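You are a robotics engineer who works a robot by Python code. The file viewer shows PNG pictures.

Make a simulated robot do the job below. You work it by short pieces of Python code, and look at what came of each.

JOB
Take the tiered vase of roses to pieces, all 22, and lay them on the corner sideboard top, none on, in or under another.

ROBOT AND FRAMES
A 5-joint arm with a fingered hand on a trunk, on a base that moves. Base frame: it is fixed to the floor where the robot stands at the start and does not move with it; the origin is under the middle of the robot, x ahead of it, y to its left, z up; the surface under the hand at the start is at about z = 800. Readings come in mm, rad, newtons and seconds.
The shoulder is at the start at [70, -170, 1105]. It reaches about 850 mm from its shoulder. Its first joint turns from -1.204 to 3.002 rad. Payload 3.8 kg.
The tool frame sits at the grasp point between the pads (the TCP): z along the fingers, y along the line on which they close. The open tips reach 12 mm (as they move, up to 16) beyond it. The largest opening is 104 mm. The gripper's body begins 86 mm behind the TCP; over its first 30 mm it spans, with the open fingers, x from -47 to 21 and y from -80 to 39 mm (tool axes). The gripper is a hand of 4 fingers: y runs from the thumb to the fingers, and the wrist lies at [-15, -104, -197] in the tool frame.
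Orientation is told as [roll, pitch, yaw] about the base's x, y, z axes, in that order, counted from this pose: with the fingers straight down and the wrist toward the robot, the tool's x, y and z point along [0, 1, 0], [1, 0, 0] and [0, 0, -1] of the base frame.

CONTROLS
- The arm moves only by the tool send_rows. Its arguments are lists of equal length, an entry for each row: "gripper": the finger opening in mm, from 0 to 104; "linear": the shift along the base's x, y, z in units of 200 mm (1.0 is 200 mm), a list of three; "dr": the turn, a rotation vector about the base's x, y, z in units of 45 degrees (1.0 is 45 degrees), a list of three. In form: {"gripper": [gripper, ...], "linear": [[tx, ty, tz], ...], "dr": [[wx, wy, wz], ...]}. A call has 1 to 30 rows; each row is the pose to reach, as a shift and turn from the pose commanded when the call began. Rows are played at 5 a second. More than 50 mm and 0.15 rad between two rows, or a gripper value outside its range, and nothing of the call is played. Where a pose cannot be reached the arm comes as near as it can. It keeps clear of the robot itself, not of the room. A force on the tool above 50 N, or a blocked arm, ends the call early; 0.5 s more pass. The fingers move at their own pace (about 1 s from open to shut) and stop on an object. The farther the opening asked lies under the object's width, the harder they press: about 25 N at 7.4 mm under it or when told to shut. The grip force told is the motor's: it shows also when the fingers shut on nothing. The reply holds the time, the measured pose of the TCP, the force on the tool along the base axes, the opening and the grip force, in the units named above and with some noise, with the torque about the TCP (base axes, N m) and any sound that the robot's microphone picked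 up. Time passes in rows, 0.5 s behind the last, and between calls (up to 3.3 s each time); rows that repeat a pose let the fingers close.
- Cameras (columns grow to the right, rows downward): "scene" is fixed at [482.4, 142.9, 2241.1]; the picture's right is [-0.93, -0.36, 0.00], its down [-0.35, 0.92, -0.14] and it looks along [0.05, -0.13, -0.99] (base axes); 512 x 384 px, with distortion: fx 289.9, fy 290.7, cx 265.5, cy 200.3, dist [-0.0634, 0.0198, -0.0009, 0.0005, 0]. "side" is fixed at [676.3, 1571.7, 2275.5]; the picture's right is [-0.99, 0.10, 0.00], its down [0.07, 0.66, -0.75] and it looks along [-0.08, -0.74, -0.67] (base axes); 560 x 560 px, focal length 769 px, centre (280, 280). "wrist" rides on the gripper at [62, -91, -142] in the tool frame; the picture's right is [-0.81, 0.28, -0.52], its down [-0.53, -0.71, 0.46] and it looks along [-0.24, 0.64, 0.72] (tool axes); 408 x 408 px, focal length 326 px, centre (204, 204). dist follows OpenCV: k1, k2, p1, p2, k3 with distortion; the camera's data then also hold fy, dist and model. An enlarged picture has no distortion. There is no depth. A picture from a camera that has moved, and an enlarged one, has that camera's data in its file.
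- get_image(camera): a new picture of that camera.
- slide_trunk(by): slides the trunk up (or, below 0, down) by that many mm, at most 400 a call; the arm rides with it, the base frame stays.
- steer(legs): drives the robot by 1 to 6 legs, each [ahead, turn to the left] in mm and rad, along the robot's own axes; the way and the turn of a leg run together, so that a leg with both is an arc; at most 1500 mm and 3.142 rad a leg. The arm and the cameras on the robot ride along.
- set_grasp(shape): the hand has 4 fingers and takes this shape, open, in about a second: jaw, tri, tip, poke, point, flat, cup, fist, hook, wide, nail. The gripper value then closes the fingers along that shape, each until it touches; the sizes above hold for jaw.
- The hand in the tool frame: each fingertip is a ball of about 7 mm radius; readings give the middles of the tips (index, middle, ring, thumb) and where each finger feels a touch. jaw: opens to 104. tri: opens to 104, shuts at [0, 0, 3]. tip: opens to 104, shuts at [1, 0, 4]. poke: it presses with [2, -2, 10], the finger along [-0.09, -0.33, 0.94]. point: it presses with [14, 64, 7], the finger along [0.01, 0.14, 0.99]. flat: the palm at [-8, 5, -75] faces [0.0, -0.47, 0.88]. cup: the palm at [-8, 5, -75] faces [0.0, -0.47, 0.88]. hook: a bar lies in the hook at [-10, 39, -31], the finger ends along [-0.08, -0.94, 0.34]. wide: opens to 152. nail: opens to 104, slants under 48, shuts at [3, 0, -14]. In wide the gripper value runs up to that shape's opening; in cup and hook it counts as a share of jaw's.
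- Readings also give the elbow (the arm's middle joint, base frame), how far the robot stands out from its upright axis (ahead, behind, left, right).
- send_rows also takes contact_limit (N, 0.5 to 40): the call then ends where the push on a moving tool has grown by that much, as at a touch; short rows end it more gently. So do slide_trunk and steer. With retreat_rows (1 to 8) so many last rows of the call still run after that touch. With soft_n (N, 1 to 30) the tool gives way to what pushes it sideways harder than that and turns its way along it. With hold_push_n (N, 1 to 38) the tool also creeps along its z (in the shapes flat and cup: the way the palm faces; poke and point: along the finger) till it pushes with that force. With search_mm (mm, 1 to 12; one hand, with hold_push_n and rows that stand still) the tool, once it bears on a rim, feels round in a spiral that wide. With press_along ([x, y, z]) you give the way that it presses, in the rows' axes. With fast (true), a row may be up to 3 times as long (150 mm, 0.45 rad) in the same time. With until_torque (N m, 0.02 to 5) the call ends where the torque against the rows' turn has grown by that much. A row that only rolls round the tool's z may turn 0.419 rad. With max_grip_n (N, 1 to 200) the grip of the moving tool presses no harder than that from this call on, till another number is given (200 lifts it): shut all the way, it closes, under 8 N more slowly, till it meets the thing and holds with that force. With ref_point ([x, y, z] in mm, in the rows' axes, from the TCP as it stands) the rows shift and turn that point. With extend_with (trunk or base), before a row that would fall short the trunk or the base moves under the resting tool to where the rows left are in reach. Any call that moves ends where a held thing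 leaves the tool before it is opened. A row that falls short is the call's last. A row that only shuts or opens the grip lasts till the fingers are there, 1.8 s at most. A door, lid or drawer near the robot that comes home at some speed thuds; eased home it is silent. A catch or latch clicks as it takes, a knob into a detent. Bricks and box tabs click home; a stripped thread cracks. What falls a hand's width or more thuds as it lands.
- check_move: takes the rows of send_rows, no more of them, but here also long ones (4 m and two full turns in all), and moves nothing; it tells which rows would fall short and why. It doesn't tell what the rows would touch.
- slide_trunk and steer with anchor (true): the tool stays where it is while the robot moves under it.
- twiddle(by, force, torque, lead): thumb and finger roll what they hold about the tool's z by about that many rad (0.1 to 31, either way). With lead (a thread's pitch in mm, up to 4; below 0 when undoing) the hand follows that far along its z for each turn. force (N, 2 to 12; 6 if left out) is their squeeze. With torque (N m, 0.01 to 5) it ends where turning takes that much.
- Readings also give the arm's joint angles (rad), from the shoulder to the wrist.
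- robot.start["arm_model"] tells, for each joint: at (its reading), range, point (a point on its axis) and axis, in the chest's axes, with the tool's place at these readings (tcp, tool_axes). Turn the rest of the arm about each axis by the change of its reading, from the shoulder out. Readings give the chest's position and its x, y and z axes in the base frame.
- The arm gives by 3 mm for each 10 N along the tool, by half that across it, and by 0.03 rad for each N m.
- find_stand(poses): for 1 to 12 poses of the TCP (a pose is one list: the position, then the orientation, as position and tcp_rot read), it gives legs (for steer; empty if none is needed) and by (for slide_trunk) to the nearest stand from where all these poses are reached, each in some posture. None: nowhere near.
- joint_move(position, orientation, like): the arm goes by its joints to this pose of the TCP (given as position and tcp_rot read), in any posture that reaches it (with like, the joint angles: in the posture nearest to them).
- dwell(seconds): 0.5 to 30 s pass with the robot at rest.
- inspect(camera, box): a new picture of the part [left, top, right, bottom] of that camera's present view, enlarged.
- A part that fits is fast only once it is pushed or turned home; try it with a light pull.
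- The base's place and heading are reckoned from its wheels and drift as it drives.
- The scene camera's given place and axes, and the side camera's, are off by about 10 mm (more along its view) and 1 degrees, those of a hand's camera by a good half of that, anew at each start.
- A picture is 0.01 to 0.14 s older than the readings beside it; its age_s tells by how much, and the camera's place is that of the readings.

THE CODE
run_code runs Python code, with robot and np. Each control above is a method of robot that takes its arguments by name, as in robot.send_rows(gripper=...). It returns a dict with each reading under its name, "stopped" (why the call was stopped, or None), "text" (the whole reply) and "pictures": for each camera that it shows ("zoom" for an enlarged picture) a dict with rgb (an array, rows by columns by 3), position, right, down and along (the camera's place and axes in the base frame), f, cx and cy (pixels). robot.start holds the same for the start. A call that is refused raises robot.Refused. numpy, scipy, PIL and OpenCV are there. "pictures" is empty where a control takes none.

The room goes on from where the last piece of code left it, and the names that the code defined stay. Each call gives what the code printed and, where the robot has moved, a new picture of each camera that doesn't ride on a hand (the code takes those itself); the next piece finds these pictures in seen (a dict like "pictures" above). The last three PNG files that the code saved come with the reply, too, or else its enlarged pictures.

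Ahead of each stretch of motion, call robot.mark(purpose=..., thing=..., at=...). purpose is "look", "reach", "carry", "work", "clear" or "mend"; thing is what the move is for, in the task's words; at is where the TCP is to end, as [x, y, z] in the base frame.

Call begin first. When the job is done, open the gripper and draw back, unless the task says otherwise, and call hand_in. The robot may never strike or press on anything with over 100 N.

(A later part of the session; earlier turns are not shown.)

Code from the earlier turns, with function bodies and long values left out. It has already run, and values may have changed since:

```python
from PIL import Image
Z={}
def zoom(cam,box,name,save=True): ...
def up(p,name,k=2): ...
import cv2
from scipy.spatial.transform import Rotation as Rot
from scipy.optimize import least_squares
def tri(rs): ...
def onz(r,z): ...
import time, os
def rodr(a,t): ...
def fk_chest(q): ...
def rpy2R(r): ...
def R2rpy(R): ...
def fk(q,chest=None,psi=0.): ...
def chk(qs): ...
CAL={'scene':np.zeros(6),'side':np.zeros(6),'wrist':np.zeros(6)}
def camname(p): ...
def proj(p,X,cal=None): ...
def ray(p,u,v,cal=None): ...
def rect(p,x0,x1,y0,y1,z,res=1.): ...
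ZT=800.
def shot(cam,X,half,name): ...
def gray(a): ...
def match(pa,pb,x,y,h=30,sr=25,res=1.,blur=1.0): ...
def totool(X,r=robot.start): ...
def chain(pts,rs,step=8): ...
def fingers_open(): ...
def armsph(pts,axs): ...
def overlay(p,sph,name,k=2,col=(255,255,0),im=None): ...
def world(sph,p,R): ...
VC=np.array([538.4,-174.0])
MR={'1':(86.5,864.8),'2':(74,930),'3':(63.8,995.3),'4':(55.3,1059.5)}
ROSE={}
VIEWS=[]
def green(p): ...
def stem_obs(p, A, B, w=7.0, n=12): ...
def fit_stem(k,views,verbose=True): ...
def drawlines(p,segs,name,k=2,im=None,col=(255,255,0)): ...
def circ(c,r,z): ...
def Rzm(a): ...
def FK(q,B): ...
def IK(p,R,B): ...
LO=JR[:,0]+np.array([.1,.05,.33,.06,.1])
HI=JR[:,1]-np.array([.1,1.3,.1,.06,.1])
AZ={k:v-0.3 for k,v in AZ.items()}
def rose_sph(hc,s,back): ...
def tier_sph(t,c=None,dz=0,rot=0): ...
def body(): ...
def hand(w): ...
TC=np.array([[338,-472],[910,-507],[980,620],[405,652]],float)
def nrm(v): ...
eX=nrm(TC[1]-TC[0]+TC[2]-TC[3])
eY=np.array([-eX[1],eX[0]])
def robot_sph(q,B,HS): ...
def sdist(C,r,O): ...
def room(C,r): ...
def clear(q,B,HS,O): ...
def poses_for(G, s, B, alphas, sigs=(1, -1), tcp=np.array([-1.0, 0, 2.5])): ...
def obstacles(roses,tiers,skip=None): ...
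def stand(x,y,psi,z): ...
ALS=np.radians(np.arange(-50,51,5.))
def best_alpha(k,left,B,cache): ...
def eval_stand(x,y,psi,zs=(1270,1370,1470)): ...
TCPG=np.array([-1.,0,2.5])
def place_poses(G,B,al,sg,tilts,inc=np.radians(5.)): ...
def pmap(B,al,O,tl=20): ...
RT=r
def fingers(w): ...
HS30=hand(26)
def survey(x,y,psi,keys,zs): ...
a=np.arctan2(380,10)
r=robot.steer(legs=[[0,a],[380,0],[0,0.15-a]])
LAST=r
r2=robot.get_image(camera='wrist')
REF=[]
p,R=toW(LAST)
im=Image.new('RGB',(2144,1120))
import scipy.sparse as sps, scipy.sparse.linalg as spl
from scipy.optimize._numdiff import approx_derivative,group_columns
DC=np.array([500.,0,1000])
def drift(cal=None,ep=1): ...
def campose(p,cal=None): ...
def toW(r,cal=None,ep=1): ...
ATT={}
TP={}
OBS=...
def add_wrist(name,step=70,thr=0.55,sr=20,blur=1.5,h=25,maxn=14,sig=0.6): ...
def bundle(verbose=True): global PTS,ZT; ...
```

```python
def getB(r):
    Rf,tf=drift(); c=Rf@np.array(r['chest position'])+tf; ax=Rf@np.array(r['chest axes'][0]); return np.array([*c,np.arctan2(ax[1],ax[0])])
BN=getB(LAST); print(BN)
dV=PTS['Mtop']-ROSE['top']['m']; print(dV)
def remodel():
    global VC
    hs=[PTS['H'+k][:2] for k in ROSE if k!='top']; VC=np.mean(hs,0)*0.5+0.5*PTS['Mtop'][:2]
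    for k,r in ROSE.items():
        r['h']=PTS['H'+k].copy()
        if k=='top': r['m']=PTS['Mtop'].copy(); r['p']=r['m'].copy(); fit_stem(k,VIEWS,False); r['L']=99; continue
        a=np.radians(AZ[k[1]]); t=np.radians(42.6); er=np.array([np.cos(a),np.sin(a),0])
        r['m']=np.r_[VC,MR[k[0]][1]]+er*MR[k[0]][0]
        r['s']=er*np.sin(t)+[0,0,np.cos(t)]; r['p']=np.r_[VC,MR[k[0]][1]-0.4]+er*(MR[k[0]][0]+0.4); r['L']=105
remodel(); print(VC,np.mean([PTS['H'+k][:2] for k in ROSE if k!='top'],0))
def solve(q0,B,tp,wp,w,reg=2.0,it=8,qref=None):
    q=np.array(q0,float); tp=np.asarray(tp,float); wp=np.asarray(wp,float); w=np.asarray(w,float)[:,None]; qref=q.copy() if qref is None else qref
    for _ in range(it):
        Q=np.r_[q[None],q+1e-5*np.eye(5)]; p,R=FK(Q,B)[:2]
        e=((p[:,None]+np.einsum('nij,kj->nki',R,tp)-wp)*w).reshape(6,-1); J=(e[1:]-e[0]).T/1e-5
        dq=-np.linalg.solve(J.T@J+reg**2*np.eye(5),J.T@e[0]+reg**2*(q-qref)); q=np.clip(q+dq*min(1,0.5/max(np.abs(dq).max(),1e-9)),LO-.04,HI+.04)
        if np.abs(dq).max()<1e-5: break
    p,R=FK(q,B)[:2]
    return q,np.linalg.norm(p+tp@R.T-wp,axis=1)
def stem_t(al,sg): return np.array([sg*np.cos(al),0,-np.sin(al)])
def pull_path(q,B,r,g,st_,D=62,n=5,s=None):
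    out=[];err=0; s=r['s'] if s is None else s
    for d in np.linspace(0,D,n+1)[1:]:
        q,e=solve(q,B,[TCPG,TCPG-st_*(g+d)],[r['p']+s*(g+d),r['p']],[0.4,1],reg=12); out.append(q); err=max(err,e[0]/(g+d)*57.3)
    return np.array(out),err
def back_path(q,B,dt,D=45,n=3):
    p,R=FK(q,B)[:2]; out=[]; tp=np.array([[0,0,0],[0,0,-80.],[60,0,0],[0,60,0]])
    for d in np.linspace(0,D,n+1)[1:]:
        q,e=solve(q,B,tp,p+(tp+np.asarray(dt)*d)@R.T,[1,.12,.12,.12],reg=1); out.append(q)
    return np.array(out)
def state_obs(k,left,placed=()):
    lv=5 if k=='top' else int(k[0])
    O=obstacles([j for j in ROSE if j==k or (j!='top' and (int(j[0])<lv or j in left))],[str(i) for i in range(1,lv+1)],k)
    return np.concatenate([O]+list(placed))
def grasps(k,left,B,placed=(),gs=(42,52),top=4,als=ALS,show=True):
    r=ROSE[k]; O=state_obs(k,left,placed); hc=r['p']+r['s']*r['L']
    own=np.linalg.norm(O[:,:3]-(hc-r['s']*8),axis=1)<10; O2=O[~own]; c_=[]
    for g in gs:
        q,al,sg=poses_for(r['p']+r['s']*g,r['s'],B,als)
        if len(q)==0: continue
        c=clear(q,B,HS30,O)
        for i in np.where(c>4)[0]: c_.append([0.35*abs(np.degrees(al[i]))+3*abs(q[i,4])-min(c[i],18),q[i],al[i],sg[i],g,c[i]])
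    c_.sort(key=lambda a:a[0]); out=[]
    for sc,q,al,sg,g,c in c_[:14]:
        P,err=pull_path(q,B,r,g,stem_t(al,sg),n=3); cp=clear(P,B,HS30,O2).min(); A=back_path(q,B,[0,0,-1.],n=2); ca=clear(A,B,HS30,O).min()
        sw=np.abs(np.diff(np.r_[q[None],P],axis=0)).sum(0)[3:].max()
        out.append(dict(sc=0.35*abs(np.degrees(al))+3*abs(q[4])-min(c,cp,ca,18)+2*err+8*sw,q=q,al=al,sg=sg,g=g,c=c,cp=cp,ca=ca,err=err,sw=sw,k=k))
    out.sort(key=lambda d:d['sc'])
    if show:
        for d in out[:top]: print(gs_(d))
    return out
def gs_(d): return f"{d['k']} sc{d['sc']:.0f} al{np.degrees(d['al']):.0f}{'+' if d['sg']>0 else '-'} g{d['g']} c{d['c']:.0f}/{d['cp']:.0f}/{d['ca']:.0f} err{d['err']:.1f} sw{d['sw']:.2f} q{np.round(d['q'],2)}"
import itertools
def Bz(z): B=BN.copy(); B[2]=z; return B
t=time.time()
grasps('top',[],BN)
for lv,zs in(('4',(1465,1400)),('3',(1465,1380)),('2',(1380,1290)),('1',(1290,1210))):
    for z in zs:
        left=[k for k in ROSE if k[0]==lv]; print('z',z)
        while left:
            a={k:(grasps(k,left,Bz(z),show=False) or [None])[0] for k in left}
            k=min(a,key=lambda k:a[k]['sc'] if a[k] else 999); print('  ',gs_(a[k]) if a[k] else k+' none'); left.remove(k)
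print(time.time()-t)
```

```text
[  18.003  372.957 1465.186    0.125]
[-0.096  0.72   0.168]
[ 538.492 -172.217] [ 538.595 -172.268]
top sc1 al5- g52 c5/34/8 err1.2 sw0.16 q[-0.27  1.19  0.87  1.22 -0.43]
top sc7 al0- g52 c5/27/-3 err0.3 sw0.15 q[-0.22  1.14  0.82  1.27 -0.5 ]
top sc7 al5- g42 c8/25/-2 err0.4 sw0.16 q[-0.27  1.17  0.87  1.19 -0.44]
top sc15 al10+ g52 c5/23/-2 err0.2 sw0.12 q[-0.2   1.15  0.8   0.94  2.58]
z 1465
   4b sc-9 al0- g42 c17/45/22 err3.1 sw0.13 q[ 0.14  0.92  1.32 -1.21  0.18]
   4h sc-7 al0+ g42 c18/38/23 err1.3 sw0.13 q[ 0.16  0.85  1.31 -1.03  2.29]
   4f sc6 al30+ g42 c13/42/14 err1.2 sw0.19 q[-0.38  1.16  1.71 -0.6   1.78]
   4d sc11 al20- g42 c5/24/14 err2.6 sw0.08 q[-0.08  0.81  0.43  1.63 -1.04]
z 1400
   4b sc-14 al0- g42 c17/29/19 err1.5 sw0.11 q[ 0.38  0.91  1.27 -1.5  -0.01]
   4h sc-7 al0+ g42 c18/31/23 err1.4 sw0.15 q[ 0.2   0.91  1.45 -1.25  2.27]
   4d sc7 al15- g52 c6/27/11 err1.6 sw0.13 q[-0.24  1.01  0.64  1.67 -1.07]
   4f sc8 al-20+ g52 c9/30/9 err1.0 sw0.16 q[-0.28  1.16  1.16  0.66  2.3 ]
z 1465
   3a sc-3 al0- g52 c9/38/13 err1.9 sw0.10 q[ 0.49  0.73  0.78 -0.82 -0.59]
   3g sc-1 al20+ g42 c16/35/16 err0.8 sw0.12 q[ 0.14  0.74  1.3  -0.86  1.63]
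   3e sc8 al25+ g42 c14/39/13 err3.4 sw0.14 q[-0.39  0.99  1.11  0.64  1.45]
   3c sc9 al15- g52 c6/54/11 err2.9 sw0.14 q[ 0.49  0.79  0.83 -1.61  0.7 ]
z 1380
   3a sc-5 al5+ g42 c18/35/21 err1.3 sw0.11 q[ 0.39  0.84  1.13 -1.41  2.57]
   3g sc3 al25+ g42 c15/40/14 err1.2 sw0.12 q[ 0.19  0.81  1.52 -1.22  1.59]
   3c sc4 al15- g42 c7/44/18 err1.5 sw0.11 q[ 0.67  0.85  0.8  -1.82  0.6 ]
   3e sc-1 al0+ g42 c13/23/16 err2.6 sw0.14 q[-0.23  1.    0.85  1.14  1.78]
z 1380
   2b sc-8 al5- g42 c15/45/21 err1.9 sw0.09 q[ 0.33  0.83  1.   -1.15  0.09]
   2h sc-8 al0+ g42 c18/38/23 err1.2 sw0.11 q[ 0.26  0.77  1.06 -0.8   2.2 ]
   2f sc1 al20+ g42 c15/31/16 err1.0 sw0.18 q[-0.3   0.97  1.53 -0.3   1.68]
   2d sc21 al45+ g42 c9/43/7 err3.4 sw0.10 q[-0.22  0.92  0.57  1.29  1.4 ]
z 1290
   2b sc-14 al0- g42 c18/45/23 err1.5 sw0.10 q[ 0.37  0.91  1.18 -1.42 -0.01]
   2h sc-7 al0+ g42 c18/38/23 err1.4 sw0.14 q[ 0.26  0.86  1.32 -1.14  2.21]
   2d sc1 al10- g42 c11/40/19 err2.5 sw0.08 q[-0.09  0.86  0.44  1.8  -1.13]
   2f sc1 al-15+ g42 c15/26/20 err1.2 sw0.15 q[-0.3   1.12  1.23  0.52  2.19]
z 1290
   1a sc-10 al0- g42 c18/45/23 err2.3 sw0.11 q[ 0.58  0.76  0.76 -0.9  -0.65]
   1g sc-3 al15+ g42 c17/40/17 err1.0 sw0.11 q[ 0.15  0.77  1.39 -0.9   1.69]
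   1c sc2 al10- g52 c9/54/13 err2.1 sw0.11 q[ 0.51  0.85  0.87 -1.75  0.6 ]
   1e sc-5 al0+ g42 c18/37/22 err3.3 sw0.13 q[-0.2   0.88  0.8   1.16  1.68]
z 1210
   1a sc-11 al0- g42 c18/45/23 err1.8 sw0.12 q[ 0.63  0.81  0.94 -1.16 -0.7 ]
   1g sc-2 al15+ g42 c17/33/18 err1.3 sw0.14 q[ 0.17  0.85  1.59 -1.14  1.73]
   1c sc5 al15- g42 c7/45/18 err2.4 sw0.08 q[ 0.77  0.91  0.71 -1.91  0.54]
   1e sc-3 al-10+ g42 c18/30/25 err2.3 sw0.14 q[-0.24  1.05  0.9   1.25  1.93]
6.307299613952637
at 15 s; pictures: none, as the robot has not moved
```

```python
SO=[]
for k,r in ROSE.items():
    if k=='top': continue
    for v in VIEWS:
        for u in stem_obs(Z[v],r['p']+r['s']*8,r['p']+r['s']*68): SO.append((k,v,u))
def refit(verbose=True):
    global VC
    rs=[(k,*ray(Z[v],*u)) for k,v,u in SO]; oo=np.array([a[1] for a in rs]); dd=np.array([a[2] for a in rs]); ks=[a[0] for a in rs]
    def model(x):
        out={}
        for k in ROSE:
            if k=='top': continue
            t=int(k[0])-1; a=np.radians(AZ[k[1]]+x[2]); ti=np.radians(x[3]); er=np.array([np.cos(a),np.sin(a),0])
            out[k]=(np.array([x[0],x[1],MR[k[0]][1]+x[4+t]])+er*(MR[k[0]][0]+0.4),er*np.sin(ti)+[0,0,np.cos(ti)])
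        return out
    def f(x):
        m=model(x); P=np.array([m[k][0] for k in ks]); Sd=np.array([m[k][1] for k in ks]); return ((P-oo)*nrm(np.cross(Sd,dd))).sum(1)
    s=least_squares(f,[*VC,0,42.6,0,0,0,0],loss='soft_l1',f_scale=.5); VC=s.x[:2].copy(); e=f(s.x)
    for k,(p,sd) in model(s.x).items(): ROSE[k]['p']=p; ROSE[k]['s']=sd
    if verbose: print(s.x,np.std(e),{k:round(float(np.sqrt(np.mean(e[np.array(ks)==k]**2))),1) for k in sorted(set(ks))})
refit()
print(ROSE['top'])
def why(q,B,HS,O,n=3):
    C,r=robot_sph(q[None],B,HS); C=C[0]; D=np.linalg.norm(C[:,None]-O[None,:,:3],axis=-1)-r[:,None]-O[None,:,3]
    seen_=[]
    for f_ in np.argsort(D.ravel())[:200]:
        i,j=divmod(f_,len(O))
        if any(np.linalg.norm(O[j,:3]-s)<25 for s in seen_): continue
        seen_.append(O[j,:3]); print('   ',round(D[i,j],1),('hand',HS[i]) if i<len(HS) else ('arm',i-len(HS)),O[j].round())
        if len(seen_)>=n: break
L4=['4b','4h','4f','4d']
for z in(1465,1420,1370,1300):
    print(z); G=grasps('top',L4,Bz(z),gs=(40,48,56,62),top=3)
    if G: why(G[0]['q'],Bz(z),HS30,state_obs('top',L4))
```

```text
[ 538.456 -173.012   -0.018   42.719    1.914    0.125   -1.5     -1.298] 0.41349656529158535 {'1a': 0.8, '1c': 0.4, '1e': 1.0, '1g': 0.1, '2b': 0.2, '2d': 0.5, '2f': 1.3, '2h': 0.2, '3a': 0.4, '3c': 0.3, '3e': 0.4, '3g': 0.1, '4b': 0.2, '4d': 0.3, '4f': 0.8, '4h': 0.1}
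{'m': array([ 538.388, -172.166, 1129.487]), 'h': array([ 536.481, -172.966, 1227.976]), 'p': array([ 537.692, -173.442, 1129.474]), 's': array([-0.022,  0.005,  1.   ]), 'L': 99, 'fit': (array([ 537.819, -173.94 , 1129.298]), array([-0.022,  0.002,  1.   ]))}
1465
top sc0 al5- g48 c8/32/5 err0.3 sw0.16 q[-0.27  1.18  0.87  1.21 -0.43]
top sc8 al5- g40 c7/24/-3 err0.4 sw0.16 q[-0.27  1.16  0.87  1.19 -0.44]
top sc10 al0- g48 c7/24/-7 err0.3 sw0.15 q[-0.22  1.13  0.82  1.26 -0.5 ]
    8.4 ('hand', array([-9.6, 20.5,  3.5,  7. ])) [ 536. -173. 1211.   18.]
    13.1 ('hand', array([  7.  ,  12.75, -90.5 ,  16.75])) [ 417. -135. 1135.   22.]
    29.8 ('hand', array([ 7.6, 20.5,  3.5,  7. ])) [ 538. -173. 1126.   10.]
1420
top sc16 al0- g48 c8/26/-2 err5.9 sw0.13 q[-0.22  1.22  0.81  1.36 -0.43]
top sc17 al-5- g48 c6/21/-12 err0.4 sw0.12 q[-0.16  1.17  0.77  1.4  -0.49]
top sc18 al0- g40 c6/19/-9 err3.0 sw0.14 q[-0.22  1.2   0.81  1.34 -0.44]
    8.1 ('hand', array([-9.6, 20.5,  3.5,  7. ])) [ 536. -173. 1211.   18.]
    10.7 ('hand', array([  7.,  32., -80.,  16.])) [ 417. -135. 1135.   22.]
    21.5 ('hand', array([  65.,  -98., -155.,   22.])) [ 419. -236. 1071.   22.]
1370
top sc14 al30+ g40 c11/36/10 err1.6 sw0.16 q[-0.04  1.17  1.94 -1.75  2.79]
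top sc17 al35+ g40 c9/43/7 err1.2 sw0.14 q[ 0.08  1.1   1.9  -1.84  2.64]
top sc18 al30+ g48 c6/43/5 err1.3 sw0.15 q[-0.01  1.16  1.95 -1.78  2.77]
    10.7 ('hand', array([  8.44,  25.  , -18.4 ,   8.2 ])) [ 536. -173. 1211.   18.]
    20.7 ('hand', array([-31.,  32., -80.,  16.])) [ 417. -135. 1135.   22.]
    24.2 ('hand', array([-9.6, 20.5,  3.5,  7. ])) [ 538. -173. 1126.   10.]
1300
top sc20 al25+ g48 c6/36/1 err1.3 sw0.15 q[ 0.1   1.22  2.   -1.89  2.74]
top sc36 al30+ g40 c11/36/-6 err5.4 sw0.13 q[ 0.19  1.15  1.96 -1.95  2.62]
    6.2 ('hand', array([  8.16,  23.5 , -11.1 ,   7.8 ])) [ 536. -173. 1211.   18.]
    19.6 ('hand', array([-31.,  32., -80.,  16.])) [ 417. -135. 1135.   22.]
    31.2 ('hand', array([-9.6, 20.5,  3.5,  7. ])) [ 538. -173. 1126.   10.]
at 15 s; pictures: none, as the robot has not moved
```

```python
MR={'1':(86.5,867.1),'2':(74,930.5),'3':(63.8,994.2),'4':(55.3,1058.6)}
TZ={'1':836,'2':900,'3':964,'4':1028}
UP=np.array([0,0,1.])
def piece_grasps(t,B,zg,w,show=True):
    lv=int(t); ro=[j for j in ROSE if j!='top' and int(j[0])<lv]
    O=obstacles(ro,[str(i) for i in range(1,lv)]); own=tier_sph(t); own=own[own[:,3]<=10.01]
    q,al,sg=poses_for(np.r_[VC,zg],UP,B,np.radians(np.arange(20,161,10.)),sigs=(1,))
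    HSw=hand(min(102,w+16)); c=clear(q,B,HSw,O); c2=clear(q,B,HSw,own); p,R=FK(q,B)[:2]
    if show:
        for i in range(len(q)):
            if min(c[i],c2[i])>-5: print(t,B[2].round(),'al',np.degrees(al[i]).round(),'yaz',np.degrees(np.arctan2(R[i,1,1],R[i,0,1])).round(),'c',c[i].round(),c2[i].round(),q[i].round(2))
    return q,al,c,c2
piece_grasps('5',Bz(1465),1078,44);piece_grasps('5',Bz(1400),1078,44)
piece_grasps('4',Bz(1465),1028,60);piece_grasps('4',Bz(1400),1028,60)
piece_grasps('3',Bz(1380),964,78);piece_grasps('2',Bz(1290),900,90);
```

```text
5 1465.0 al 30.0 yaz -49.0 c -2.0 21.0 [-0.36  1.11  1.07  0.36  2.4 ]
5 1465.0 al 40.0 yaz -52.0 c 4.0 20.0 [-0.48  1.23  1.25  0.1   2.45]
5 1465.0 al 50.0 yaz -108.0 c -4.0 20.0 [-0.07  0.91  1.6  -1.35  2.41]
5 1465.0 al 60.0 yaz -118.0 c 11.0 18.0 [ 0.15  0.81  1.48 -1.6   2.24]
5 1465.0 al 70.0 yaz -122.0 c 11.0 14.0 [ 0.32  0.77  1.32 -1.73  2.08]
5 1465.0 al 80.0 yaz -119.0 c 10.0 12.0 [ 0.44  0.75  1.18 -1.78  1.88]
5 1465.0 al 90.0 yaz -107.0 c 10.0 7.0 [ 0.49  0.75  1.11 -1.75  1.57]
5 1465.0 al 100.0 yaz -86.0 c 11.0 -1.0 [ 0.47  0.76  1.14 -1.67  1.18]
5 1465.0 al 140.0 yaz 9.0 c 6.0 -3.0 [-0.21  1.01  1.63 -0.84  0.2 ]
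5 1400.0 al 50.0 yaz -121.0 c -1.0 20.0 [ 0.09  0.91  1.67 -1.69  2.42]
5 1400.0 al 60.0 yaz -126.0 c 10.0 18.0 [ 0.28  0.85  1.53 -1.85  2.25]
5 1400.0 al 70.0 yaz -128.0 c 12.0 14.0 [ 0.43  0.81  1.38 -1.94  2.08]
5 1400.0 al 90.0 yaz -111.0 c 10.0 7.0 [ 0.58  0.8   1.19 -1.93  1.56]
5 1400.0 al 100.0 yaz -90.0 c 10.0 -1.0 [ 0.56  0.81  1.22 -1.85  1.17]
5 1400.0 al 140.0 yaz -8.0 c 4.0 -3.0 [ 0.01  0.97  1.71 -1.29  0.18]
4 1465.0 al 100.0 yaz -78.0 c 21.0 -3.0 [ 0.4   0.73  1.08 -1.49  1.14]
4 1400.0 al 110.0 yaz -63.0 c 20.0 -3.0 [ 0.41  0.78  1.26 -1.62  0.8 ]
3 1380.0 al 70.0 yaz -117.0 c 24.0 -3.0 [ 0.27  0.75  1.29 -1.61  2.06]
3 1380.0 al 80.0 yaz -115.0 c 23.0 5.0 [ 0.4   0.73  1.15 -1.67  1.86]
3 1380.0 al 90.0 yaz -103.0 c 22.0 6.0 [ 0.46  0.73  1.08 -1.65  1.55]
2 1290.0 al 100.0 yaz -85.0 c 23.0 -2.0 [ 0.47  0.76  1.14 -1.66  1.18]
2 1290.0 al 110.0 yaz -61.0 c 22.0 6.0 [ 0.39  0.77  1.24 -1.56  0.8 ]
at 15 s; pictures: none, as the robot has not moved
```

```python
ORDER=[('top',1465),('5',1465),('4b',1390),('4h',1390),('4d',1390),('4f',1390),('4',1390),('3a',1390),('3g',1390),('3c',1390),('3e',1390),('3',1390),('2b',1290),('2h',1290),('2d',1290),('2f',1290),('2',1290),('1a',1230),('1g',1230),('1e',1230),('1c',1230)]
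NAMES=[o[0] for o in ORDER]; LIN=50
def vase_obs(after,skip=None):
    left=NAMES[NAMES.index(after)+1:]
    return obstacles([k for k in left if k in ROSE]+([skip] if skip else []),['1']+[k for k in left if k not in ROSE],skip)
GR={}
for k,z in ORDER:
    if k in ROSE:
        left=[j for j in NAMES[NAMES.index(k):] if j in ROSE]
        G=grasps(k,left,Bz(z),gs=(42,48),top=2); GR[k]=G[0]
PIECE={'5':dict(al=75,zg=1078,w=44,foot=1045,R=23),'4':dict(al=110,zg=1028,w=60,foot=990,R=65),'3':dict(al=85,zg=964,w=78,foot=926,R=73),'2':dict(al=110,zg=900,w=96,foot=862,R=84)}
def tab_ab(P): return (P[...,:2]-TC[0])@eX,(P[...,:2]-TC[0])@eY
HSO=hand(24)
def cands(k,z,step=20):
    B=Bz(z); O=vase_obs(k); out=[]
    for x in np.arange(400,880,step):
        for y in np.arange(-400,600,step):
            if np.hypot(x-70,y-210)>840: continue
            if k in ROSE:
                d=GR[k]; G=np.array([x,y,ZT+14.]); q,a,T=place_poses(G,B,d['al'],d['sg'],np.radians([0,-10,10,-18,18.])); HS=HSO
                if not len(q): continue
                s=np.c_[np.cos(a),np.sin(a),0*a+0.087]; its=[rose_sph(G+si*(105-d['g']),si,105+LIN)[[0,1,3,5,7,9,11,13,15,17,-1]] for si in s]
            else:
                d=PIECE[k]; G=np.array([x,y,ZT+d['zg']-d['foot']]); q,a,_=poses_for(G,UP,B,np.radians([d['al']]),sigs=(1,)); T=0*a; HS=hand(min(102,d['w']+14))
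                if not len(q): continue
                R_=d['R']; its=[np.array([[x,y,ZT+30,R_],[x,y,ZT+60,10 if k=='5' else R_]])]*len(q)
            for i in np.argsort(np.abs(T),kind='stable'):
                if abs(q[i,4])>1.9 or q[i,2]<0.42 or q[i,1]<-0.33 or q[i,3]<-1.9: continue
                it=its[i]; aa,bb=tab_ab(it)
                if min((aa-it[:,3]).min(),(573-aa-it[:,3]).min(),(bb-it[:,3]).min(),(1126-bb-it[:,3]).min())<22: continue
                if sdist(it[:,:3],it[:,3],O).min()<25: continue
                C,r=robot_sph(q[i][None],B,HS); t_,w_=room(C,r)
                if sdist(C,r,O).min()<25 or t_.min()<-3 or w_.min()<25: continue
                low=C[0,:,2]-r<ZT+100
                out.append(dict(G=G,q=q[i],a=a[i],T=T[i],it=it,hs=np.c_[C[0][low],r[low]])); break
    return out
t=time.time(); CAND={}
for k,z in ORDER[:11]: CAND[k]=cands(k,z); print(k,len(CAND[k]),end='; ')
print(time.time()-t)
```

```text
top sc0 al5- g48 c8/32/5 err0.3 sw0.16 q[-0.27  1.18  0.87  1.21 -0.43]
top sc6 al5- g42 c8/26/-1 err0.4 sw0.16 q[-0.27  1.17  0.87  1.19 -0.44]
4b sc-13 al0- g42 c16/28/18 err1.4 sw0.11 q[ 0.41  0.91  1.26 -1.53 -0.03]
4b sc-10 al-5- g42 c17/38/25 err2.1 sw0.13 q[ 0.23  0.97  1.42 -1.43  0.05]
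4h sc-7 al0+ g42 c18/29/23 err1.4 sw0.15 q[ 0.21  0.91  1.46 -1.28  2.26]
4h sc-5 al5+ g42 c18/31/21 err1.4 sw0.14 q[ 0.29  0.88  1.43 -1.36  2.15]
4d sc32 al30+ g48 c9/29/8 err11.8 sw0.16 q[-0.21  1.13  0.62  1.48  1.7 ]
4d sc63 al35+ g42 c12/34/11 err27.6 sw0.20 q[-0.29  1.18  0.7   1.4   1.62]
4f sc17 al-20+ g48 c12/26/7 err4.6 sw0.16 q[-0.29  1.18  1.15  0.67  2.32]
4f sc17 al-20+ g42 c7/22/2 err2.0 sw0.16 q[-0.28  1.17  1.13  0.68  2.31]
3a sc-5 al5+ g42 c18/34/21 err1.3 sw0.11 q[ 0.38  0.83  1.1  -1.37  2.57]
3a sc-4 al5- g48 c13/36/15 err1.7 sw0.11 q[ 0.62  0.77  0.86 -1.14 -0.63]
3g sc2 al20+ g42 c13/29/16 err1.2 sw0.12 q[ 0.12  0.83  1.51 -1.1   1.69]
3g sc3 al25+ g42 c15/41/14 err1.1 sw0.12 q[ 0.19  0.8   1.49 -1.18  1.59]
3c sc4 al15- g42 c7/43/18 err1.7 sw0.11 q[ 0.65  0.84  0.78 -1.79  0.61]
3c sc5 al15- g48 c6/46/14 err1.4 sw0.11 q[ 0.68  0.85  0.75 -1.8   0.6 ]
3e sc-3 al5+ g42 c17/29/20 err3.0 sw0.13 q[-0.29  1.03  0.93  1.04  1.74]
3e sc-1 al0+ g48 c12/22/16 err2.4 sw0.14 q[-0.23  0.98  0.85  1.14  1.77]
2b sc-14 al0- g42 c18/45/23 err1.5 sw0.10 q[ 0.38  0.91  1.17 -1.42 -0.01]
2b sc-10 al-5- g42 c18/44/25 err2.4 sw0.13 q[ 0.17  0.97  1.35 -1.31  0.1 ]
2h sc-7 al0+ g42 c18/38/23 err1.4 sw0.14 q[ 0.27  0.86  1.32 -1.14  2.21]
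2h sc-6 al5+ g42 c18/41/21 err1.4 sw0.14 q[ 0.34  0.84  1.28 -1.22  2.1 ]
2d sc1 al10- g42 c11/40/19 err2.5 sw0.08 q[-0.09  0.86  0.43  1.8  -1.13]
2d sc1 al10- g48 c11/42/16 err2.1 sw0.09 q[-0.13  0.88  0.47  1.79 -1.13]
2f sc1 al-15+ g42 c15/26/21 err1.2 sw0.15 q[-0.3   1.12  1.23  0.52  2.2 ]
2f sc3 al-15+ g48 c13/30/22 err1.1 sw0.15 q[-0.31  1.14  1.25  0.51  2.21]
1a sc-11 al0- g42 c17/45/23 err1.9 sw0.12 q[ 0.62  0.8   0.9  -1.11 -0.68]
1a sc-9 al-5- g42 c17/44/25 err1.8 sw0.12 q[ 0.51  0.82  1.   -1.06 -0.67]
1g sc-3 al15+ g42 c17/35/18 err1.3 sw0.13 q[ 0.16  0.83  1.55 -1.09  1.73]
1g sc-0 al20+ g42 c16/42/16 err1.2 sw0.13 q[ 0.22  0.81  1.53 -1.18  1.62]
1e sc18 al-10+ g42 c18/-2/1 err2.7 sw0.14 q[-0.2   0.98  0.83  1.28  1.88]
1e sc18 al-10+ g48 c12/-3/-3 err2.2 sw0.14 q[-0.23  1.    0.87  1.26  1.9 ]
1c sc-0 al10- g42 c11/45/20 err2.3 sw0.10 q[ 0.58  0.89  0.93 -1.89  0.54]
1c sc1 al10- g48 c9/50/15 err2.4 sw0.10 q[ 0.61  0.9   0.89 -1.9   0.53]
top 248; 5 256; 4b 346; 4h 346; 4d 303; 4f 352; 4 290; 3a 342; 3g 320; 3c 343; 3e 342; 14.475629091262817
at 15 s; pictures: none, as the robot has not moved
```

```python
t=time.time()
for k,z in ORDER[11:]: CAND[k]=cands(k,z); print(k,len(CAND[k]),end='; ')
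def pairgap(A,B_,dims=3): return (np.linalg.norm(A[:,None,:dims]-B_[None,:,:dims],axis=-1)-A[:,None,3]-B_[None,:,3]).min()
def pack(names,fixed,sweeps=14,seed=0,init=None,GAP=26):
    rng=np.random.default_rng(seed); arr={}
    for k in names:
        c=CAND[k]; nh=max(len(d['hs']) for d in c)
        IT=np.array([d['it'] for d in c]); Hs=np.array([np.r_[d['hs'],np.tile([[0,0,5000.,1]],(nh-len(d['hs']),1))] for d in c])
        base=np.array([np.linalg.norm(d['G'][:2]-VC)/250+abs(np.degrees(d['T']))/12 for d in c]); arr[k]=(IT,Hs,base)
    def sd(A,O,dims):
        sh=A.shape[:2]; X=A.reshape(-1,4); d=np.sqrt(np.maximum((X[:,:dims]**2).sum(1)[:,None]-2*X[:,:dims]@O[:,:dims].T+(O[:,:dims]**2).sum(1),0))-O[:,3]-X[:,3:4]
        return d.min(1).reshape(sh).min(1)
    cache={}
    def pc(k,j,ij):
        if (k,j,ij) not in cache:
            IT,Hs,_=arr[k]; it=arr[j][0][ij]; c=np.maximum(GAP-sd(IT,it,2),0)**2/12
            c+=np.maximum(14-(sd(Hs,it,3) if names.index(j)<names.index(k) else sd(IT,arr[j][1][ij],3)),0)**2/8
            cache[(k,j,ij)]=np.minimum(c,150).astype(np.float32)
        return cache[(k,j,ij)]
    fc={}
    for k in names:
        fc[k]=arr[k][2].copy()
        for it in fixed: fc[k]+=np.maximum(GAP-sd(arr[k][0],it,2),0)**2/12+np.maximum(14-sd(arr[k][1],it,3),0)**2/8
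    sel=dict(init or {})
    for T in np.r_[np.geomspace(12 if not init else 1.5,0.2,sweeps),0.01,0.01]:
        for k in rng.permutation(names):
            c=fc[k].copy()
            for j,ij in sel.items():
                if j!=k: c+=pc(k,j,ij)
            sel[str(k)]=int(np.argmin(c/T+np.log(-np.log(rng.random(len(c))))))
    tot=sum(fc[k][sel[k]]+0.5*sum(pc(k,j,sel[j])[sel[k]] for j in names if j!=k) for k in names)
    return sel,tot
def show_layout(sel,fixed=(),name='lay'):
    im=np.full((620,1200,3),235,np.uint8); f=lambda P:(int(660-P[1]),int(985-P[0]))
    cv2.polylines(im,[np.array([f(c) for c in TC],np.int32)],True,(0,0,0),2); cv2.circle(im,f(VC),95,(0,0,200),1)
    for it in fixed:
        for s in it: cv2.circle(im,f(s),int(s[3]),(90,90,90),1)
    for k,i in sel.items():
        d=CAND[k][i]
        for s in d['it']: cv2.circle(im,f(s),int(s[3]),(200,0,0) if k in ROSE else(0,0,200),1)
        cv2.putText(im,k,f(d['G']),0,0.6,(0,100,0),2)
    Image.fromarray(im).save(name+'.png')
    its={k:CAND[k][i]['it'] for k,i in sel.items()}
    print({k:round(float(min([pairgap(its[k],its[j],2) for j in its if j!=k]+[pairgap(its[k],f_,2) for f_ in fixed]))) for k in its})
res=[pack(NAMES,[],sweeps=20,seed=s) for s in range(2)]; print([r[1] for r in res],time.time()-t)
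SEL=min(res,key=lambda r:r[1])[0]; show_layout(SEL)
```

```text
3 276; 2b 429; 2h 431; 2d 432; 2f 475; 2 331; 1a 490; 1g 493; 1e 539; 1c 557; [np.float64(190.9101033531953), np.float64(208.2448062414805)] 27.527992725372314
{'3e': 25, '1g': 28, '2': -109, '4d': 25, '4b': 29, '2b': 23, '4': -109, '1e': 22, '4h': 27, '3': 32, '3g': 25, 'top': 28, '1a': 28, '2h': 22, '3a': 23, '1c': 63, '4f': 25, '2d': 26, '3c': 25, '5': 29, '2f': 26}
at 15 s; pictures: lay.png
```

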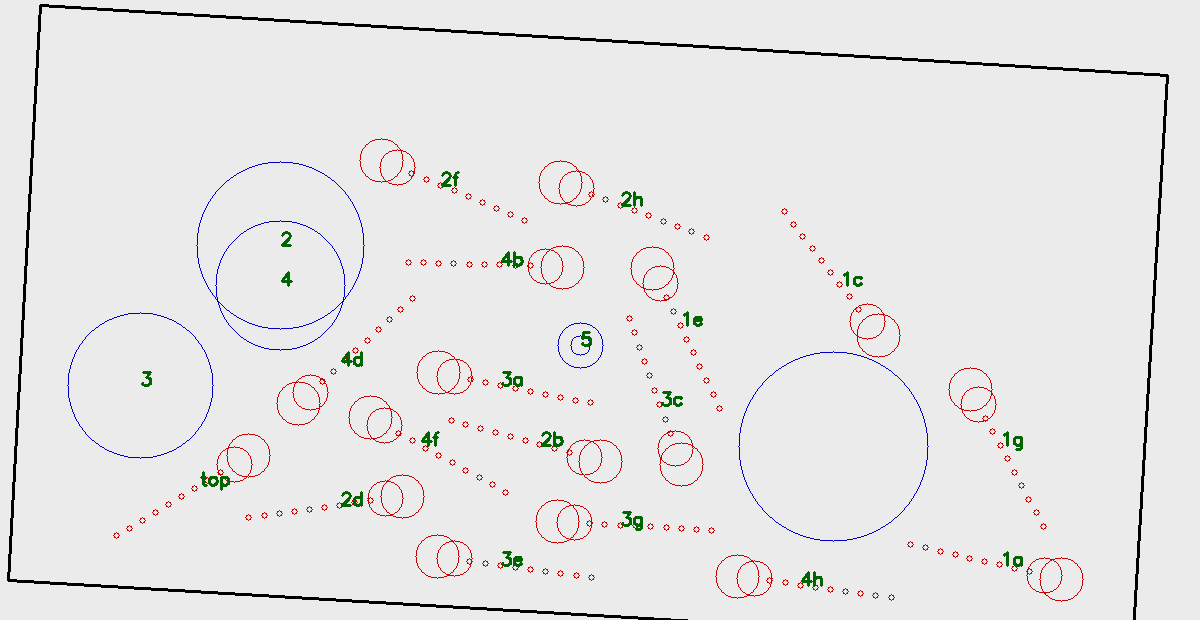

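```python
from scipy.interpolate import CubicSpline
def now():
    r=robot.get_image(camera='wrist'); return r
r=now(); print([k for k in r])
def rec(p,R): Rf,tf=drift(); return Rf.T@(p-tf),Rf.T@R
def est_cmd(r):
    rng=np.random.default_rng(1); tips=np.array(r['fingertips']); D=[]
    for i in range(16):
        l=rng.uniform(-1,1,3); t=robot.check_move(gripper=[r['gripper_width']],linear=[(l/200).tolist()],dr=[[0,0,0]])
        D.append(np.array(t['fingertips at the last pose, as now bent (base frame)'])-l)
    X=np.mean(D,0); Rr,_=Rot.align_vectors(X-X.mean(0),tips-tips.mean(0)); R=Rr.as_matrix(); return X.mean(0)-R@tips.mean(0),R
CMD=est_cmd(LAST); print(CMD[0],R2rpy(CMD[1]),LAST['position'],LAST['tcp_rot'])
def mkrows(qs,B):
    P,R=FK(np.asarray(qs),B)[:2]; lin=[];dr=[]
    for p,Rm in zip(P,R):
        p,Rm=rec(p,Rm); lin.append(((p-CMD[0])/200).tolist()); dr.append((Rot.from_matrix(Rm@CMD[1].T).as_rotvec()/(np.pi/4)).tolist())
    return lin,dr,(p,Rm)
def check(qs,B,w=30):
    lin,dr,_=mkrows(qs,B); return robot.check_move(gripper=[w]*len(lin),linear=lin,dr=dr)['text'].split('\n')[0]
QN,res_,_=IK(*toW(LAST),BN); print(QN,res_)
import re
for j1,e in[(0.0,1.2),(0.2,1.2),(0.4,0.9),(0.4,1.4),(0.6,0.6),(0.8,0.6),(1.0,0.5)]:
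    qa=np.array([j1,0.1,e,-1.0,0]); qb=qa.copy(); qb[1]=-0.39
    qs=np.r_[np.linspace(QN,qa,16)[1:],np.linspace(qa,qb,15)[1:]]; t=check(qs,BN); m=re.search(r'row (\d+)',t)
    print(j1,e,qs[int(m.group(1))-1][1].round(2) if m else 'ok',t[t.find('(')+1:][:60] if m else '')
for k in['top','4f','4d']:
    print(k,check(np.linspace(QN,GR[k]['q'],31)[1:],BN)[:150])
```

```text
['stopped', 'text', 'taken', 'pictures']
[ 675.91   122.877 1679.251] [ 0.019 -0.001  0.122] [676.9, 122.3, 1678.3] [0.001, 0.003, 0.119]
[ 2.204  0.286  0.253 -1.814 -0.285] 0.0034696272577715015
0.0 1.2 -0.22 row 24: the arm would meet the robot's body; short by 23.0 m
0.2 1.2 -0.22 row 24: the arm would meet the robot's body; short by 28.0 m
0.4 0.9 -0.22 row 24: the arm would meet the robot's body; short by 15.0 m
0.4 1.4 -0.22 row 24: the arm would meet the robot's body; short by 13.0 m
0.6 0.6 -0.29 row 26: the arm would meet the robot's body; short by 20.0 m
0.8 0.6 -0.32 row 27: the arm would meet the robot's body; short by 10.0 m
1.0 0.5 -0.39 row 29: the arm would meet the robot's body; short by 28.0 m
top every row is in reach
4f would fall short: row 4, 5, 6, 7, 8, 9, 10, 11 (row 4: the arm is stretched; short by 12.0 mm and 0.035 rad; another posture of the arm reaches the la
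4d would fall short: row 6, 7, 8, 9, 10, 11, 12 (row 6: the arm is stretched; short by 12.0 mm and 0.017 rad; another posture of the arm reaches the last
at 15 s; pictures: scene, side
```

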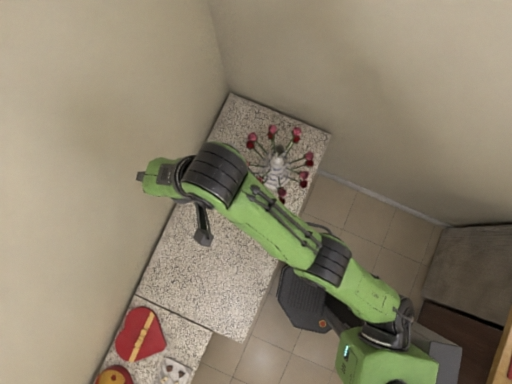

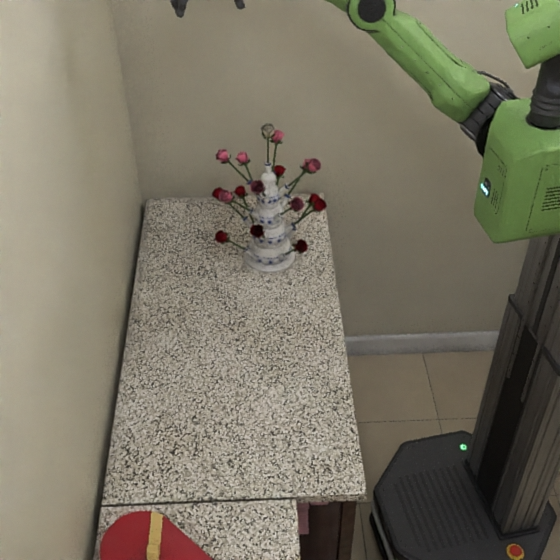

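```python
def j2min(q): return -0.16-0.28*np.clip(q[...,0]-0.4,0,0.6)
MET=np.array([150,150,110,80,45.])
def dists(Q,B,HS,O):
    C,r=robot_sph(Q,B,HS); t,w=room(C,r); return sdist(C,r,O),t,w-10
def optimize(Q0_,pre,post,B,HS,O,margin=24,tmargin=22,iters=30):
    Q=Q0_.copy(); N=len(Q); npre,npost=len(pre),len(post)
    def feat(Q):
        p=FK(Q,B)[0]; return np.c_[Q*MET,p]
    def pen(Q):
        d,t,w=dists(Q,B,HS,O)
        lim=np.c_[np.maximum(LO+[0,0,.1,0,0]-Q,0),np.maximum(Q-HI,0),np.maximum(j2min(Q)-Q[:,1],0)]*600
        return np.c_[np.maximum(margin-d,0)*1.2,np.maximum(tmargin-t,0)*1.2,np.maximum(margin+10-w,0),lim]
    M_=N+npre+npost; D1=np.diff(np.eye(M_),axis=0)*0.55; D2=np.diff(np.eye(M_),2,axis=0)*1.6; D=np.r_[D1,D2]; K=D.T@D
    Fp,Fq=feat(pre),feat(post)
    def cost(Q): F=np.r_[Fp,feat(Q),Fq]; return ((D@F)**2).sum()+(pen(Q)**2).sum()
    lam=30.; c0=cost(Q)
    for it in range(iters):
        QQ=(Q[:,None]+np.r_[np.zeros((1,5)),1e-4*np.eye(5)][None]).reshape(-1,5)
        f=feat(QQ).reshape(N,6,-1); e=pen(QQ).reshape(N,6,-1); Jf=(f[:,1:]-f[:,:1])/1e-4; Je=(e[:,1:]-e[:,:1])/1e-4
        F=np.r_[Fp,f[:,0],Fq]; Kf=K[npre:npre+N,npre:npre+N]
        Hs=np.einsum('ij,iaf,jbf->iajb',Kf,Jf,Jf); g=np.einsum('iaf,if->ia',Jf,(K@F)[npre:npre+N])+np.einsum('iak,ik->ia',Je,e[:,0])
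        for i in range(N): Hs[i,:,i,:]+=Je[i]@Je[i].T
        Hs=Hs.reshape(5*N,5*N); ok=False
        for _ in range(7):
            dq=-np.linalg.solve(Hs+lam*np.eye(5*N),g.ravel()).reshape(N,5); c1=cost(Q+dq)
            if c1<c0: ok=True;break
            lam*=6
        if not ok: break
        Q=Q+dq; lam/=3; done=c0-c1<1e-3*c0; c0=c1
        if done and it>5: break
    return Q,c0
def dense(W,B,step=4.):
    F=np.c_[W*MET,FK(W,B)[0]]; s=np.r_[0,np.cumsum(np.linalg.norm(np.diff(F,axis=0),axis=1)+1e-6)]
    from scipy.interpolate import Akima1DInterpolator as Ak
    ss=np.linspace(0,s[-1],max(3,int(s[-1]/step))); return (Ak(s,W,method='makima')(ss) if len(W)>2 else np.linspace(W[0],W[-1],len(ss))),np.interp(ss,s,np.arange(len(W)))
def lifted(q,B,dv):
    p,R=FK(q,B)[:2]; tp=np.array([[0,0,0],[0,0,-80.],[60,0,0],[0,60,0]]); return solve(q,B,tp,p+tp@R.T+dv,[1,.2,.2,.2],reg=15)[0]
def plan(head,tail,B,HS,O,N=14,margin=24,tmargin=22,inits=None,verbose=True):
    # head, tail: fixed joint sequences at both ends
    a,b=head[-1],tail[0]; best=None; t=np.linspace(0,1,N+2)[1:-1,None]
    for dv in (inits or [(0,0,0),(0,0,110),(-70,70,60),(0,60,200)]):
        mid=lifted((a+b)/2,B,np.array(dv,float)); Q=a+(b-a)*t+(mid-(a+b)/2)*np.sin(np.pi*t)
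        Q,c=optimize(Q,np.array(head[-2:]),np.array(tail[:2]),B,HS,O,margin,tmargin)
        Dn,_=dense(np.r_[[a],Q,[b]],B,8.); d,tt,w=dists(Dn,B,HS,O); cl=min(d.min(),w.min(),tt.min()+8)
        sc=c+300*max(0,14-cl)**2
        if best is None or sc<best[0]: best=(sc,Q,cl,c)
        if cl>margin*0.7 and inits is None and dv==(0,0,0): break
    if verbose: print('plan cost',round(best[3]),'clear',round(best[2],1))
    return np.r_[head,best[1],tail]
def timed(W,B,slow0=(0,14),slow1=(0,10),v0=8,v1=4,vmax=44,wmax=0.14,acc=11.,nmax=30):
    # slow0=(dist,speed): speed cap over the first dist mm; slow1 likewise at the end
    Dn,_=dense(W,B,2.); p,R=FK(Dn,B)[:2]; dp=np.linalg.norm(np.diff(p,axis=0),axis=1); da=Rot.from_matrix(R[1:]@R[:-1].transpose(0,2,1)).magnitude(); dj=np.abs(np.diff(Dn,axis=0)).max(1)
    ds=np.maximum(np.maximum(dp,da*vmax/wmax),dj*vmax/0.2); s=np.r_[0,np.cumsum(ds)]; sp=np.r_[0,np.cumsum(dp)]
    v=np.full(len(s),float(vmax)); v[sp<=slow0[0]]=slow0[1]; v[sp[-1]-sp<=slow1[0]]=slow1[1]; v[0]=v0; v[-1]=v1
    for i in range(1,len(v)): v[i]=min(v[i],np.sqrt(v[i-1]**2+2*acc*ds[i-1]))
    for i in range(len(v)-2,-1,-1): v[i]=min(v[i],np.sqrt(v[i+1]**2+2*acc*ds[i]))
    T=np.r_[0,np.cumsum(ds*2/(v[1:]+v[:-1]))]; n=int(np.ceil(T[-1])); tt=np.linspace(0,T[-1],n+1)[1:]
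    return np.stack([np.interp(tt,T,Dn[:,i]) for i in range(5)],1)
def report(qs,B,HS,O,q0=None):
    Dn=np.concatenate([np.linspace(a,b,5)[1:] for a,b in zip(np.r_[[qs[0] if q0 is None else q0],qs[:-1]],qs)]); d,t,w=dists(Dn,B,HS,O)
    print('rows',len(qs),'clear by row',np.minimum(d.min(1),w.min(1)).reshape(-1,4).min(1).round().astype(int).tolist(),'table',round(t.min(),1))
def approach(q,B,HS,O,D=36):
    best=None
    for a in np.radians([0,-15,15,-30,30,-45,45]):
        A=back_path(q,B,[np.sin(a),0,-np.cos(a)],D=D,n=3); c=clear(A,B,HS,O); sc=np.minimum(c,20).sum()-abs(a)*6
        if best is None or sc>best[0]: best=(sc,A,a,c)
    print('approach',np.degrees(best[2]).round(),best[3].round())
    return np.r_[best[1][::-1],[q]]
def own_stem(k): r=ROSE[k]; return np.array(chain([r['p']+r['s']*5,r['p']+r['s']*80],[3,3],5))
CMD=(np.array(LAST['position'],float),rpy2R(LAST['tcp_rot']))
G=grasps('top',L4,BN,gs=(44,48),top=6,als=np.radians(np.arange(-10,31,2.5)))
g=G[0]; O=np.r_[state_obs('top',L4),own_stem('top')]; HS=hand(30)
A=approach(g['q'],BN,HS,O)
W=plan([QN],A[:2],BN,HS,O,N=18); qs=timed(W[:-1],BN,v1=8); report(qs,BN,HS,O,QN); print(FK(qs,BN)[0].round()); print(qs.round(2))
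```

```text
top sc0 al5- g48 c8/32/5 err0.3 sw0.16 q[-0.27  1.18  0.87  1.21 -0.43]
top sc4 al5- g44 c10/28/1 err0.3 sw0.16 q[-0.27  1.17  0.87  1.2  -0.44]
top sc5 al2- g48 c8/28/-1 err0.3 sw0.16 q[-0.25  1.16  0.85  1.23 -0.47]
top sc8 al7- g44 c11/32/6 err4.2 sw0.17 q[-0.3   1.2   0.89  1.18 -0.4 ]
top sc8 al7- g48 c8/35/9 err5.7 sw0.17 q[-0.3   1.21  0.89  1.19 -0.39]
top sc9 al2- g44 c7/24/-5 err0.3 sw0.16 q[-0.24  1.15  0.85  1.22 -0.48]
approach -15.0 [ 8. 10. 13.]
plan cost 20889 clear 12.6
rows 29 clear by row [215, 207, 196, 184, 174, 166, 161, 158, 158, 156, 155, 156, 158, 158, 145, 126, 95, 69, 54, 41, 22, 18, 21, 18, 22, 15, 12, 15, 13] table 306.3
[[ 671.  117. 1672.]
 [ 679.  110. 1659.]
 [ 691.  100. 1641.]
 [ 704.   87. 1619.]
 [ 717.   75. 1595.]
 [ 729.   62. 1570.]
 [ 738.   50. 1547.]
 [ 744.   40. 1526.]
 [ 749.   31. 1504.]
 [ 751.   24. 1486.]
 [ 752.   17. 1467.]
 [ 751.   11. 1449.]
 [ 748.    5. 1431.]
 [ 744.    0. 1415.]
 [ 739.   -5. 1398.]
 [ 732.   -9. 1383.]
 [ 723.  -13. 1366.]
 [ 712.  -18. 1349.]
 [ 698.  -24. 1330.]
 [ 680.  -31. 1312.]
 [ 658.  -38. 1293.]
 [ 632.  -48. 1273.]
 [ 602.  -61. 1253.]
 [ 568.  -77. 1232.]
 [ 536.  -96. 1213.]
 [ 508. -124. 1197.]
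 [ 497. -154. 1190.]
 [ 498. -166. 1188.]
 [ 500. -171. 1188.]]
[[ 2.16  0.29  0.31 -1.83 -0.29]
 [ 2.09  0.3   0.42 -1.86 -0.29]
 [ 1.98  0.31  0.57 -1.88 -0.3 ]
 [ 1.85  0.33  0.77 -1.88 -0.31]
 [ 1.7   0.35  0.96 -1.85 -0.32]
 [ 1.55  0.37  1.16 -1.79 -0.33]
 [ 1.4   0.39  1.32 -1.69 -0.34]
 [ 1.26  0.42  1.45 -1.58 -0.35]
 [ 1.13  0.45  1.55 -1.45 -0.37]
 [ 1.    0.49  1.63 -1.31 -0.39]
 [ 0.88  0.53  1.69 -1.15 -0.41]
 [ 0.76  0.57  1.72 -0.99 -0.43]
 [ 0.65  0.62  1.73 -0.82 -0.46]
 [ 0.55  0.68  1.73 -0.66 -0.48]
 [ 0.45  0.73  1.72 -0.49 -0.51]
 [ 0.36  0.79  1.7  -0.33 -0.54]
 [ 0.28  0.85  1.66 -0.15 -0.57]
 [ 0.2   0.92  1.61  0.03 -0.6 ]
 [ 0.12  0.98  1.55  0.22 -0.62]
 [ 0.04  1.04  1.48  0.42 -0.63]
 [-0.03  1.09  1.4   0.62 -0.62]
 [-0.1   1.13  1.31  0.81 -0.6 ]
 [-0.16  1.16  1.22  1.01 -0.55]
 [-0.21  1.18  1.11  1.19 -0.47]
 [-0.26  1.19  1.01  1.34 -0.36]
 [-0.29  1.2   0.89  1.45 -0.29]
 [-0.3   1.2   0.8   1.47 -0.33]
 [-0.3   1.2   0.78  1.45 -0.39]
 [-0.3   1.2   0.78  1.43 -0.43]]
at 15 s; pictures: none, as the robot has not moved
```

```python
def obs_now(left,k=None,placed=()):
    return np.concatenate([obstacles([j for j in left if j in ROSE and j!=k],['1']+[j for j in left if j not in ROSE and j!=k])]+list(placed))
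def own_head(k): r=ROSE[k]; return rose_sph(r['p']+r['s']*r['L'],r['s'],r['L'])[:2]
HI[1]=1.3; PULL=62
def grasps(k,left,B,placed=(),gs=(42,50),top=3,als=ALS,show=True,nc=12):
    r=ROSE[k]; O=obs_now(left,k,placed); OH=own_head(k); c_=[]
    for g in gs:
        q,al,sg=poses_for(r['p']+r['s']*g,r['s'],B,als)
        if len(q)==0: continue
        c=clear(q,B,HS30,O); co=clear(q,B,HS30,OH)
        for i in np.where((c>6)&(co>4)&(q[:,2]>0.42))[0]: c_.append([0.3*abs(np.degrees(al[i]))+2.5*abs(q[i,4])-min(c[i],24)-0.7*min(co[i],12),q[i],al[i],sg[i],g,c[i],co[i]])
    c_.sort(key=lambda a:a[0]); out=[]
    for sc,q,al,sg,g,c,co in c_[:nc]:
        P,err=pull_path(q,B,r,g,stem_t(al,sg),D=PULL,n=3); cp=clear(P,B,HS30,O).min()
        ca=max(clear(back_path(q,B,[np.sin(a),0,-np.cos(a)],D=40,n=2),B,HS30,np.r_[O,OH]).min() for a in(-.4,0,.4))
        sw=np.abs(np.diff(np.r_[q[None],P],axis=0)).sum(0)[3:].max()
        out.append(dict(sc=0.3*abs(np.degrees(al))+2.5*abs(q[4])-min(c,cp,ca+4,24)-0.7*min(co,12)+1.5*err+8*sw+20,q=q,al=al,sg=sg,g=g,c=c,co=co,cp=cp,ca=ca,err=err,sw=sw,k=k))
    out.sort(key=lambda d:d['sc'])
    if show:
        for d in out[:top]: print(int(B[2]),gs_(d))
    return out
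def gs_(d): return f"{d['k']} sc{d['sc']:.0f} al{np.degrees(d['al']):.0f}{'+' if d['sg']>0 else '-'} g{d['g']} own{d['co']:.0f} c{d['c']:.0f}/{d['cp']:.0f}/{d['ca']:.0f} err{d['err']:.1f} sw{d['sw']:.2f} q{np.round(d['q'],2)}"
ALL=list(NAMES)
def wo(*a): return [k for k in ALL if k not in a]
print('all present')
for k in['top','4b','4h','4f','4d']:
    for z in(1465,1420,1370): grasps(k,ALL,Bz(z),top=1)
print('4d without the others')
for z in(1465,1440,1420,1400,1370,1340,1300): grasps('4d',wo('top','5','4b','4h','4f'),Bz(z),top=2,als=np.radians(np.arange(-50,51,2.5)),nc=20)
print('4f before/after 4d')
for z in(1465,1420,1370): grasps('4f',wo('top','5','4b','4h'),Bz(z),top=1); grasps('4f',wo('top','5','4b','4h','4d'),Bz(z),top=1)
print('top after 4d/4f')
for z in(1465,1420,1370): grasps('top',wo('4d'),Bz(z),top=1); grasps('top',wo('4d','4f'),Bz(z),top=1)
```

```text
all present
1465 top sc8 al5- g42 own13 c8/26/8 err0.4 sw0.16 q[-0.27  1.17  0.87  1.19 -0.44]
1420 top sc7 al0- g50 own7 c12/28/7 err0.3 sw0.13 q[-0.21  1.22  0.81  1.37 -0.42]
1370 top sc16 al30+ g42 own10 c22/38/13 err1.5 sw0.16 q[-0.04  1.17  1.95 -1.76  2.79]
1420 4h sc31 al40+ g50 own6 c8/14/4 err3.8 sw0.13 q[ 0.85  0.76  0.77 -1.5   1.36]
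1370 4h sc31 al40+ g50 own6 c7/13/4 err4.0 sw0.15 q[ 0.9   0.78  0.85 -1.62  1.32]
1465 4f sc14 al40+ g42 own10 c25/30/14 err1.2 sw0.19 q[-0.25  1.03  1.77 -0.87  1.53]
1420 4f sc18 al45+ g42 own9 c27/36/13 err1.6 sw0.17 q[-0.21  1.07  1.88 -1.11  1.52]
1370 4f sc23 al50+ g42 own7 c28/44/11 err2.0 sw0.16 q[-0.1   1.08  1.97 -1.35  1.44]
1465 4d sc20 al45+ g42 own9 c26/39/13 err3.3 sw0.15 q[-0.29  1.05  0.71  1.23  1.43]
1420 4d sc19 al35+ g50 own7 c19/36/12 err3.0 sw0.16 q[-0.25  1.11  0.66  1.4   1.61]
1370 4d sc49 al30+ g50 own8 c15/35/14 err23.2 sw0.19 q[-0.26  1.2   0.67  1.49  1.71]
4d without the others
1465 4d sc17 al42+ g42 own9 c20/34/14 err2.9 sw0.14 q[-0.24  1.02  0.65  1.28  1.48]
1465 4d sc20 al45+ g42 own9 c26/39/13 err3.3 sw0.15 q[-0.29  1.05  0.71  1.23  1.43]
1440 4d sc16 al40+ g42 own10 c19/34/15 err3.0 sw0.16 q[-0.26  1.07  0.68  1.31  1.52]
1440 4d sc19 al18- g50 own4 c9/26/10 err2.0 sw0.09 q[-0.16  0.88  0.53  1.65 -1.06]
1420 4d sc18 al38+ g42 own11 c16/33/14 err3.4 sw0.17 q[-0.27  1.11  0.68  1.35  1.57]
1420 4d sc19 al35+ g50 own7 c19/36/12 err3.0 sw0.16 q[-0.25  1.11  0.66  1.4   1.61]
1400 4d sc21 al18- g50 own4 c8/27/10 err1.8 sw0.15 q[-0.28  1.03  0.68  1.63 -1.05]
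1400 4d sc23 al30+ g50 own8 c10/29/7 err2.3 sw0.15 q[-0.19  1.1   0.6   1.48  1.7 ]
1370 4d sc30 al18- g50 own4 c10/21/11 err9.0 sw0.19 q[-0.35  1.14  0.74  1.65 -1.05]
1370 4d sc39 al28+ g50 own8 c8/28/10 err12.3 sw0.17 q[-0.21  1.16  0.62  1.52  1.75]
1340 4d sc53 al15- g50 own6 c7/15/11 err23.2 sw0.21 q[-0.36  1.21  0.74  1.71 -1.06]
1340 4d sc56 al25+ g50 own9 c7/27/11 err24.0 sw0.19 q[-0.21  1.22  0.63  1.56  1.81]
4f before/after 4d
1465 4f sc12 al40+ g42 own10 c27/46/15 err1.2 sw0.19 q[-0.25  1.03  1.77 -0.87  1.53]
1465 4f sc-4 al0+ g42 own18 c25/38/22 err1.2 sw0.16 q[-0.35  1.11  1.31  0.25  2.01]
1420 4f sc18 al45+ g42 own9 c27/46/13 err1.6 sw0.17 q[-0.21  1.07  1.88 -1.11  1.52]
1420 4f sc7 al-15+ g50 own11 c18/32/20 err1.1 sw0.16 q[-0.3   1.14  1.19  0.56  2.22]
1370 4f sc23 al50+ g42 own7 c28/47/11 err2.0 sw0.16 q[-0.1   1.08  1.97 -1.35  1.44]
1370 4f sc23 al50+ g42 own7 c28/47/11 err2.0 sw0.16 q[-0.1   1.08  1.97 -1.35  1.44]
top after 4d/4f
1465 top sc-8 al5- g42 own13 c25/43/22 err0.4 sw0.16 q[-0.27  1.17  0.87  1.19 -0.44]
1465 top sc-8 al5- g42 own13 c25/43/22 err0.4 sw0.16 q[-0.27  1.17  0.87  1.19 -0.44]
1420 top sc-3 al0- g42 own13 c18/33/23 err0.4 sw0.14 q[-0.22  1.21  0.81  1.35 -0.44]
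1420 top sc-3 al0- g42 own13 c18/33/23 err0.4 sw0.14 q[-0.22  1.21  0.81  1.35 -0.44]
1370 top sc5 al-5- g42 own13 c14/27/21 err2.5 sw0.11 q[-0.14  1.25  0.75  1.48 -0.41]
1370 top sc5 al-5- g42 own13 c14/27/21 err2.5 sw0.11 q[-0.14  1.25  0.75  1.48 -0.41]
at 15 s; pictures: none, as the robot has not moved
```

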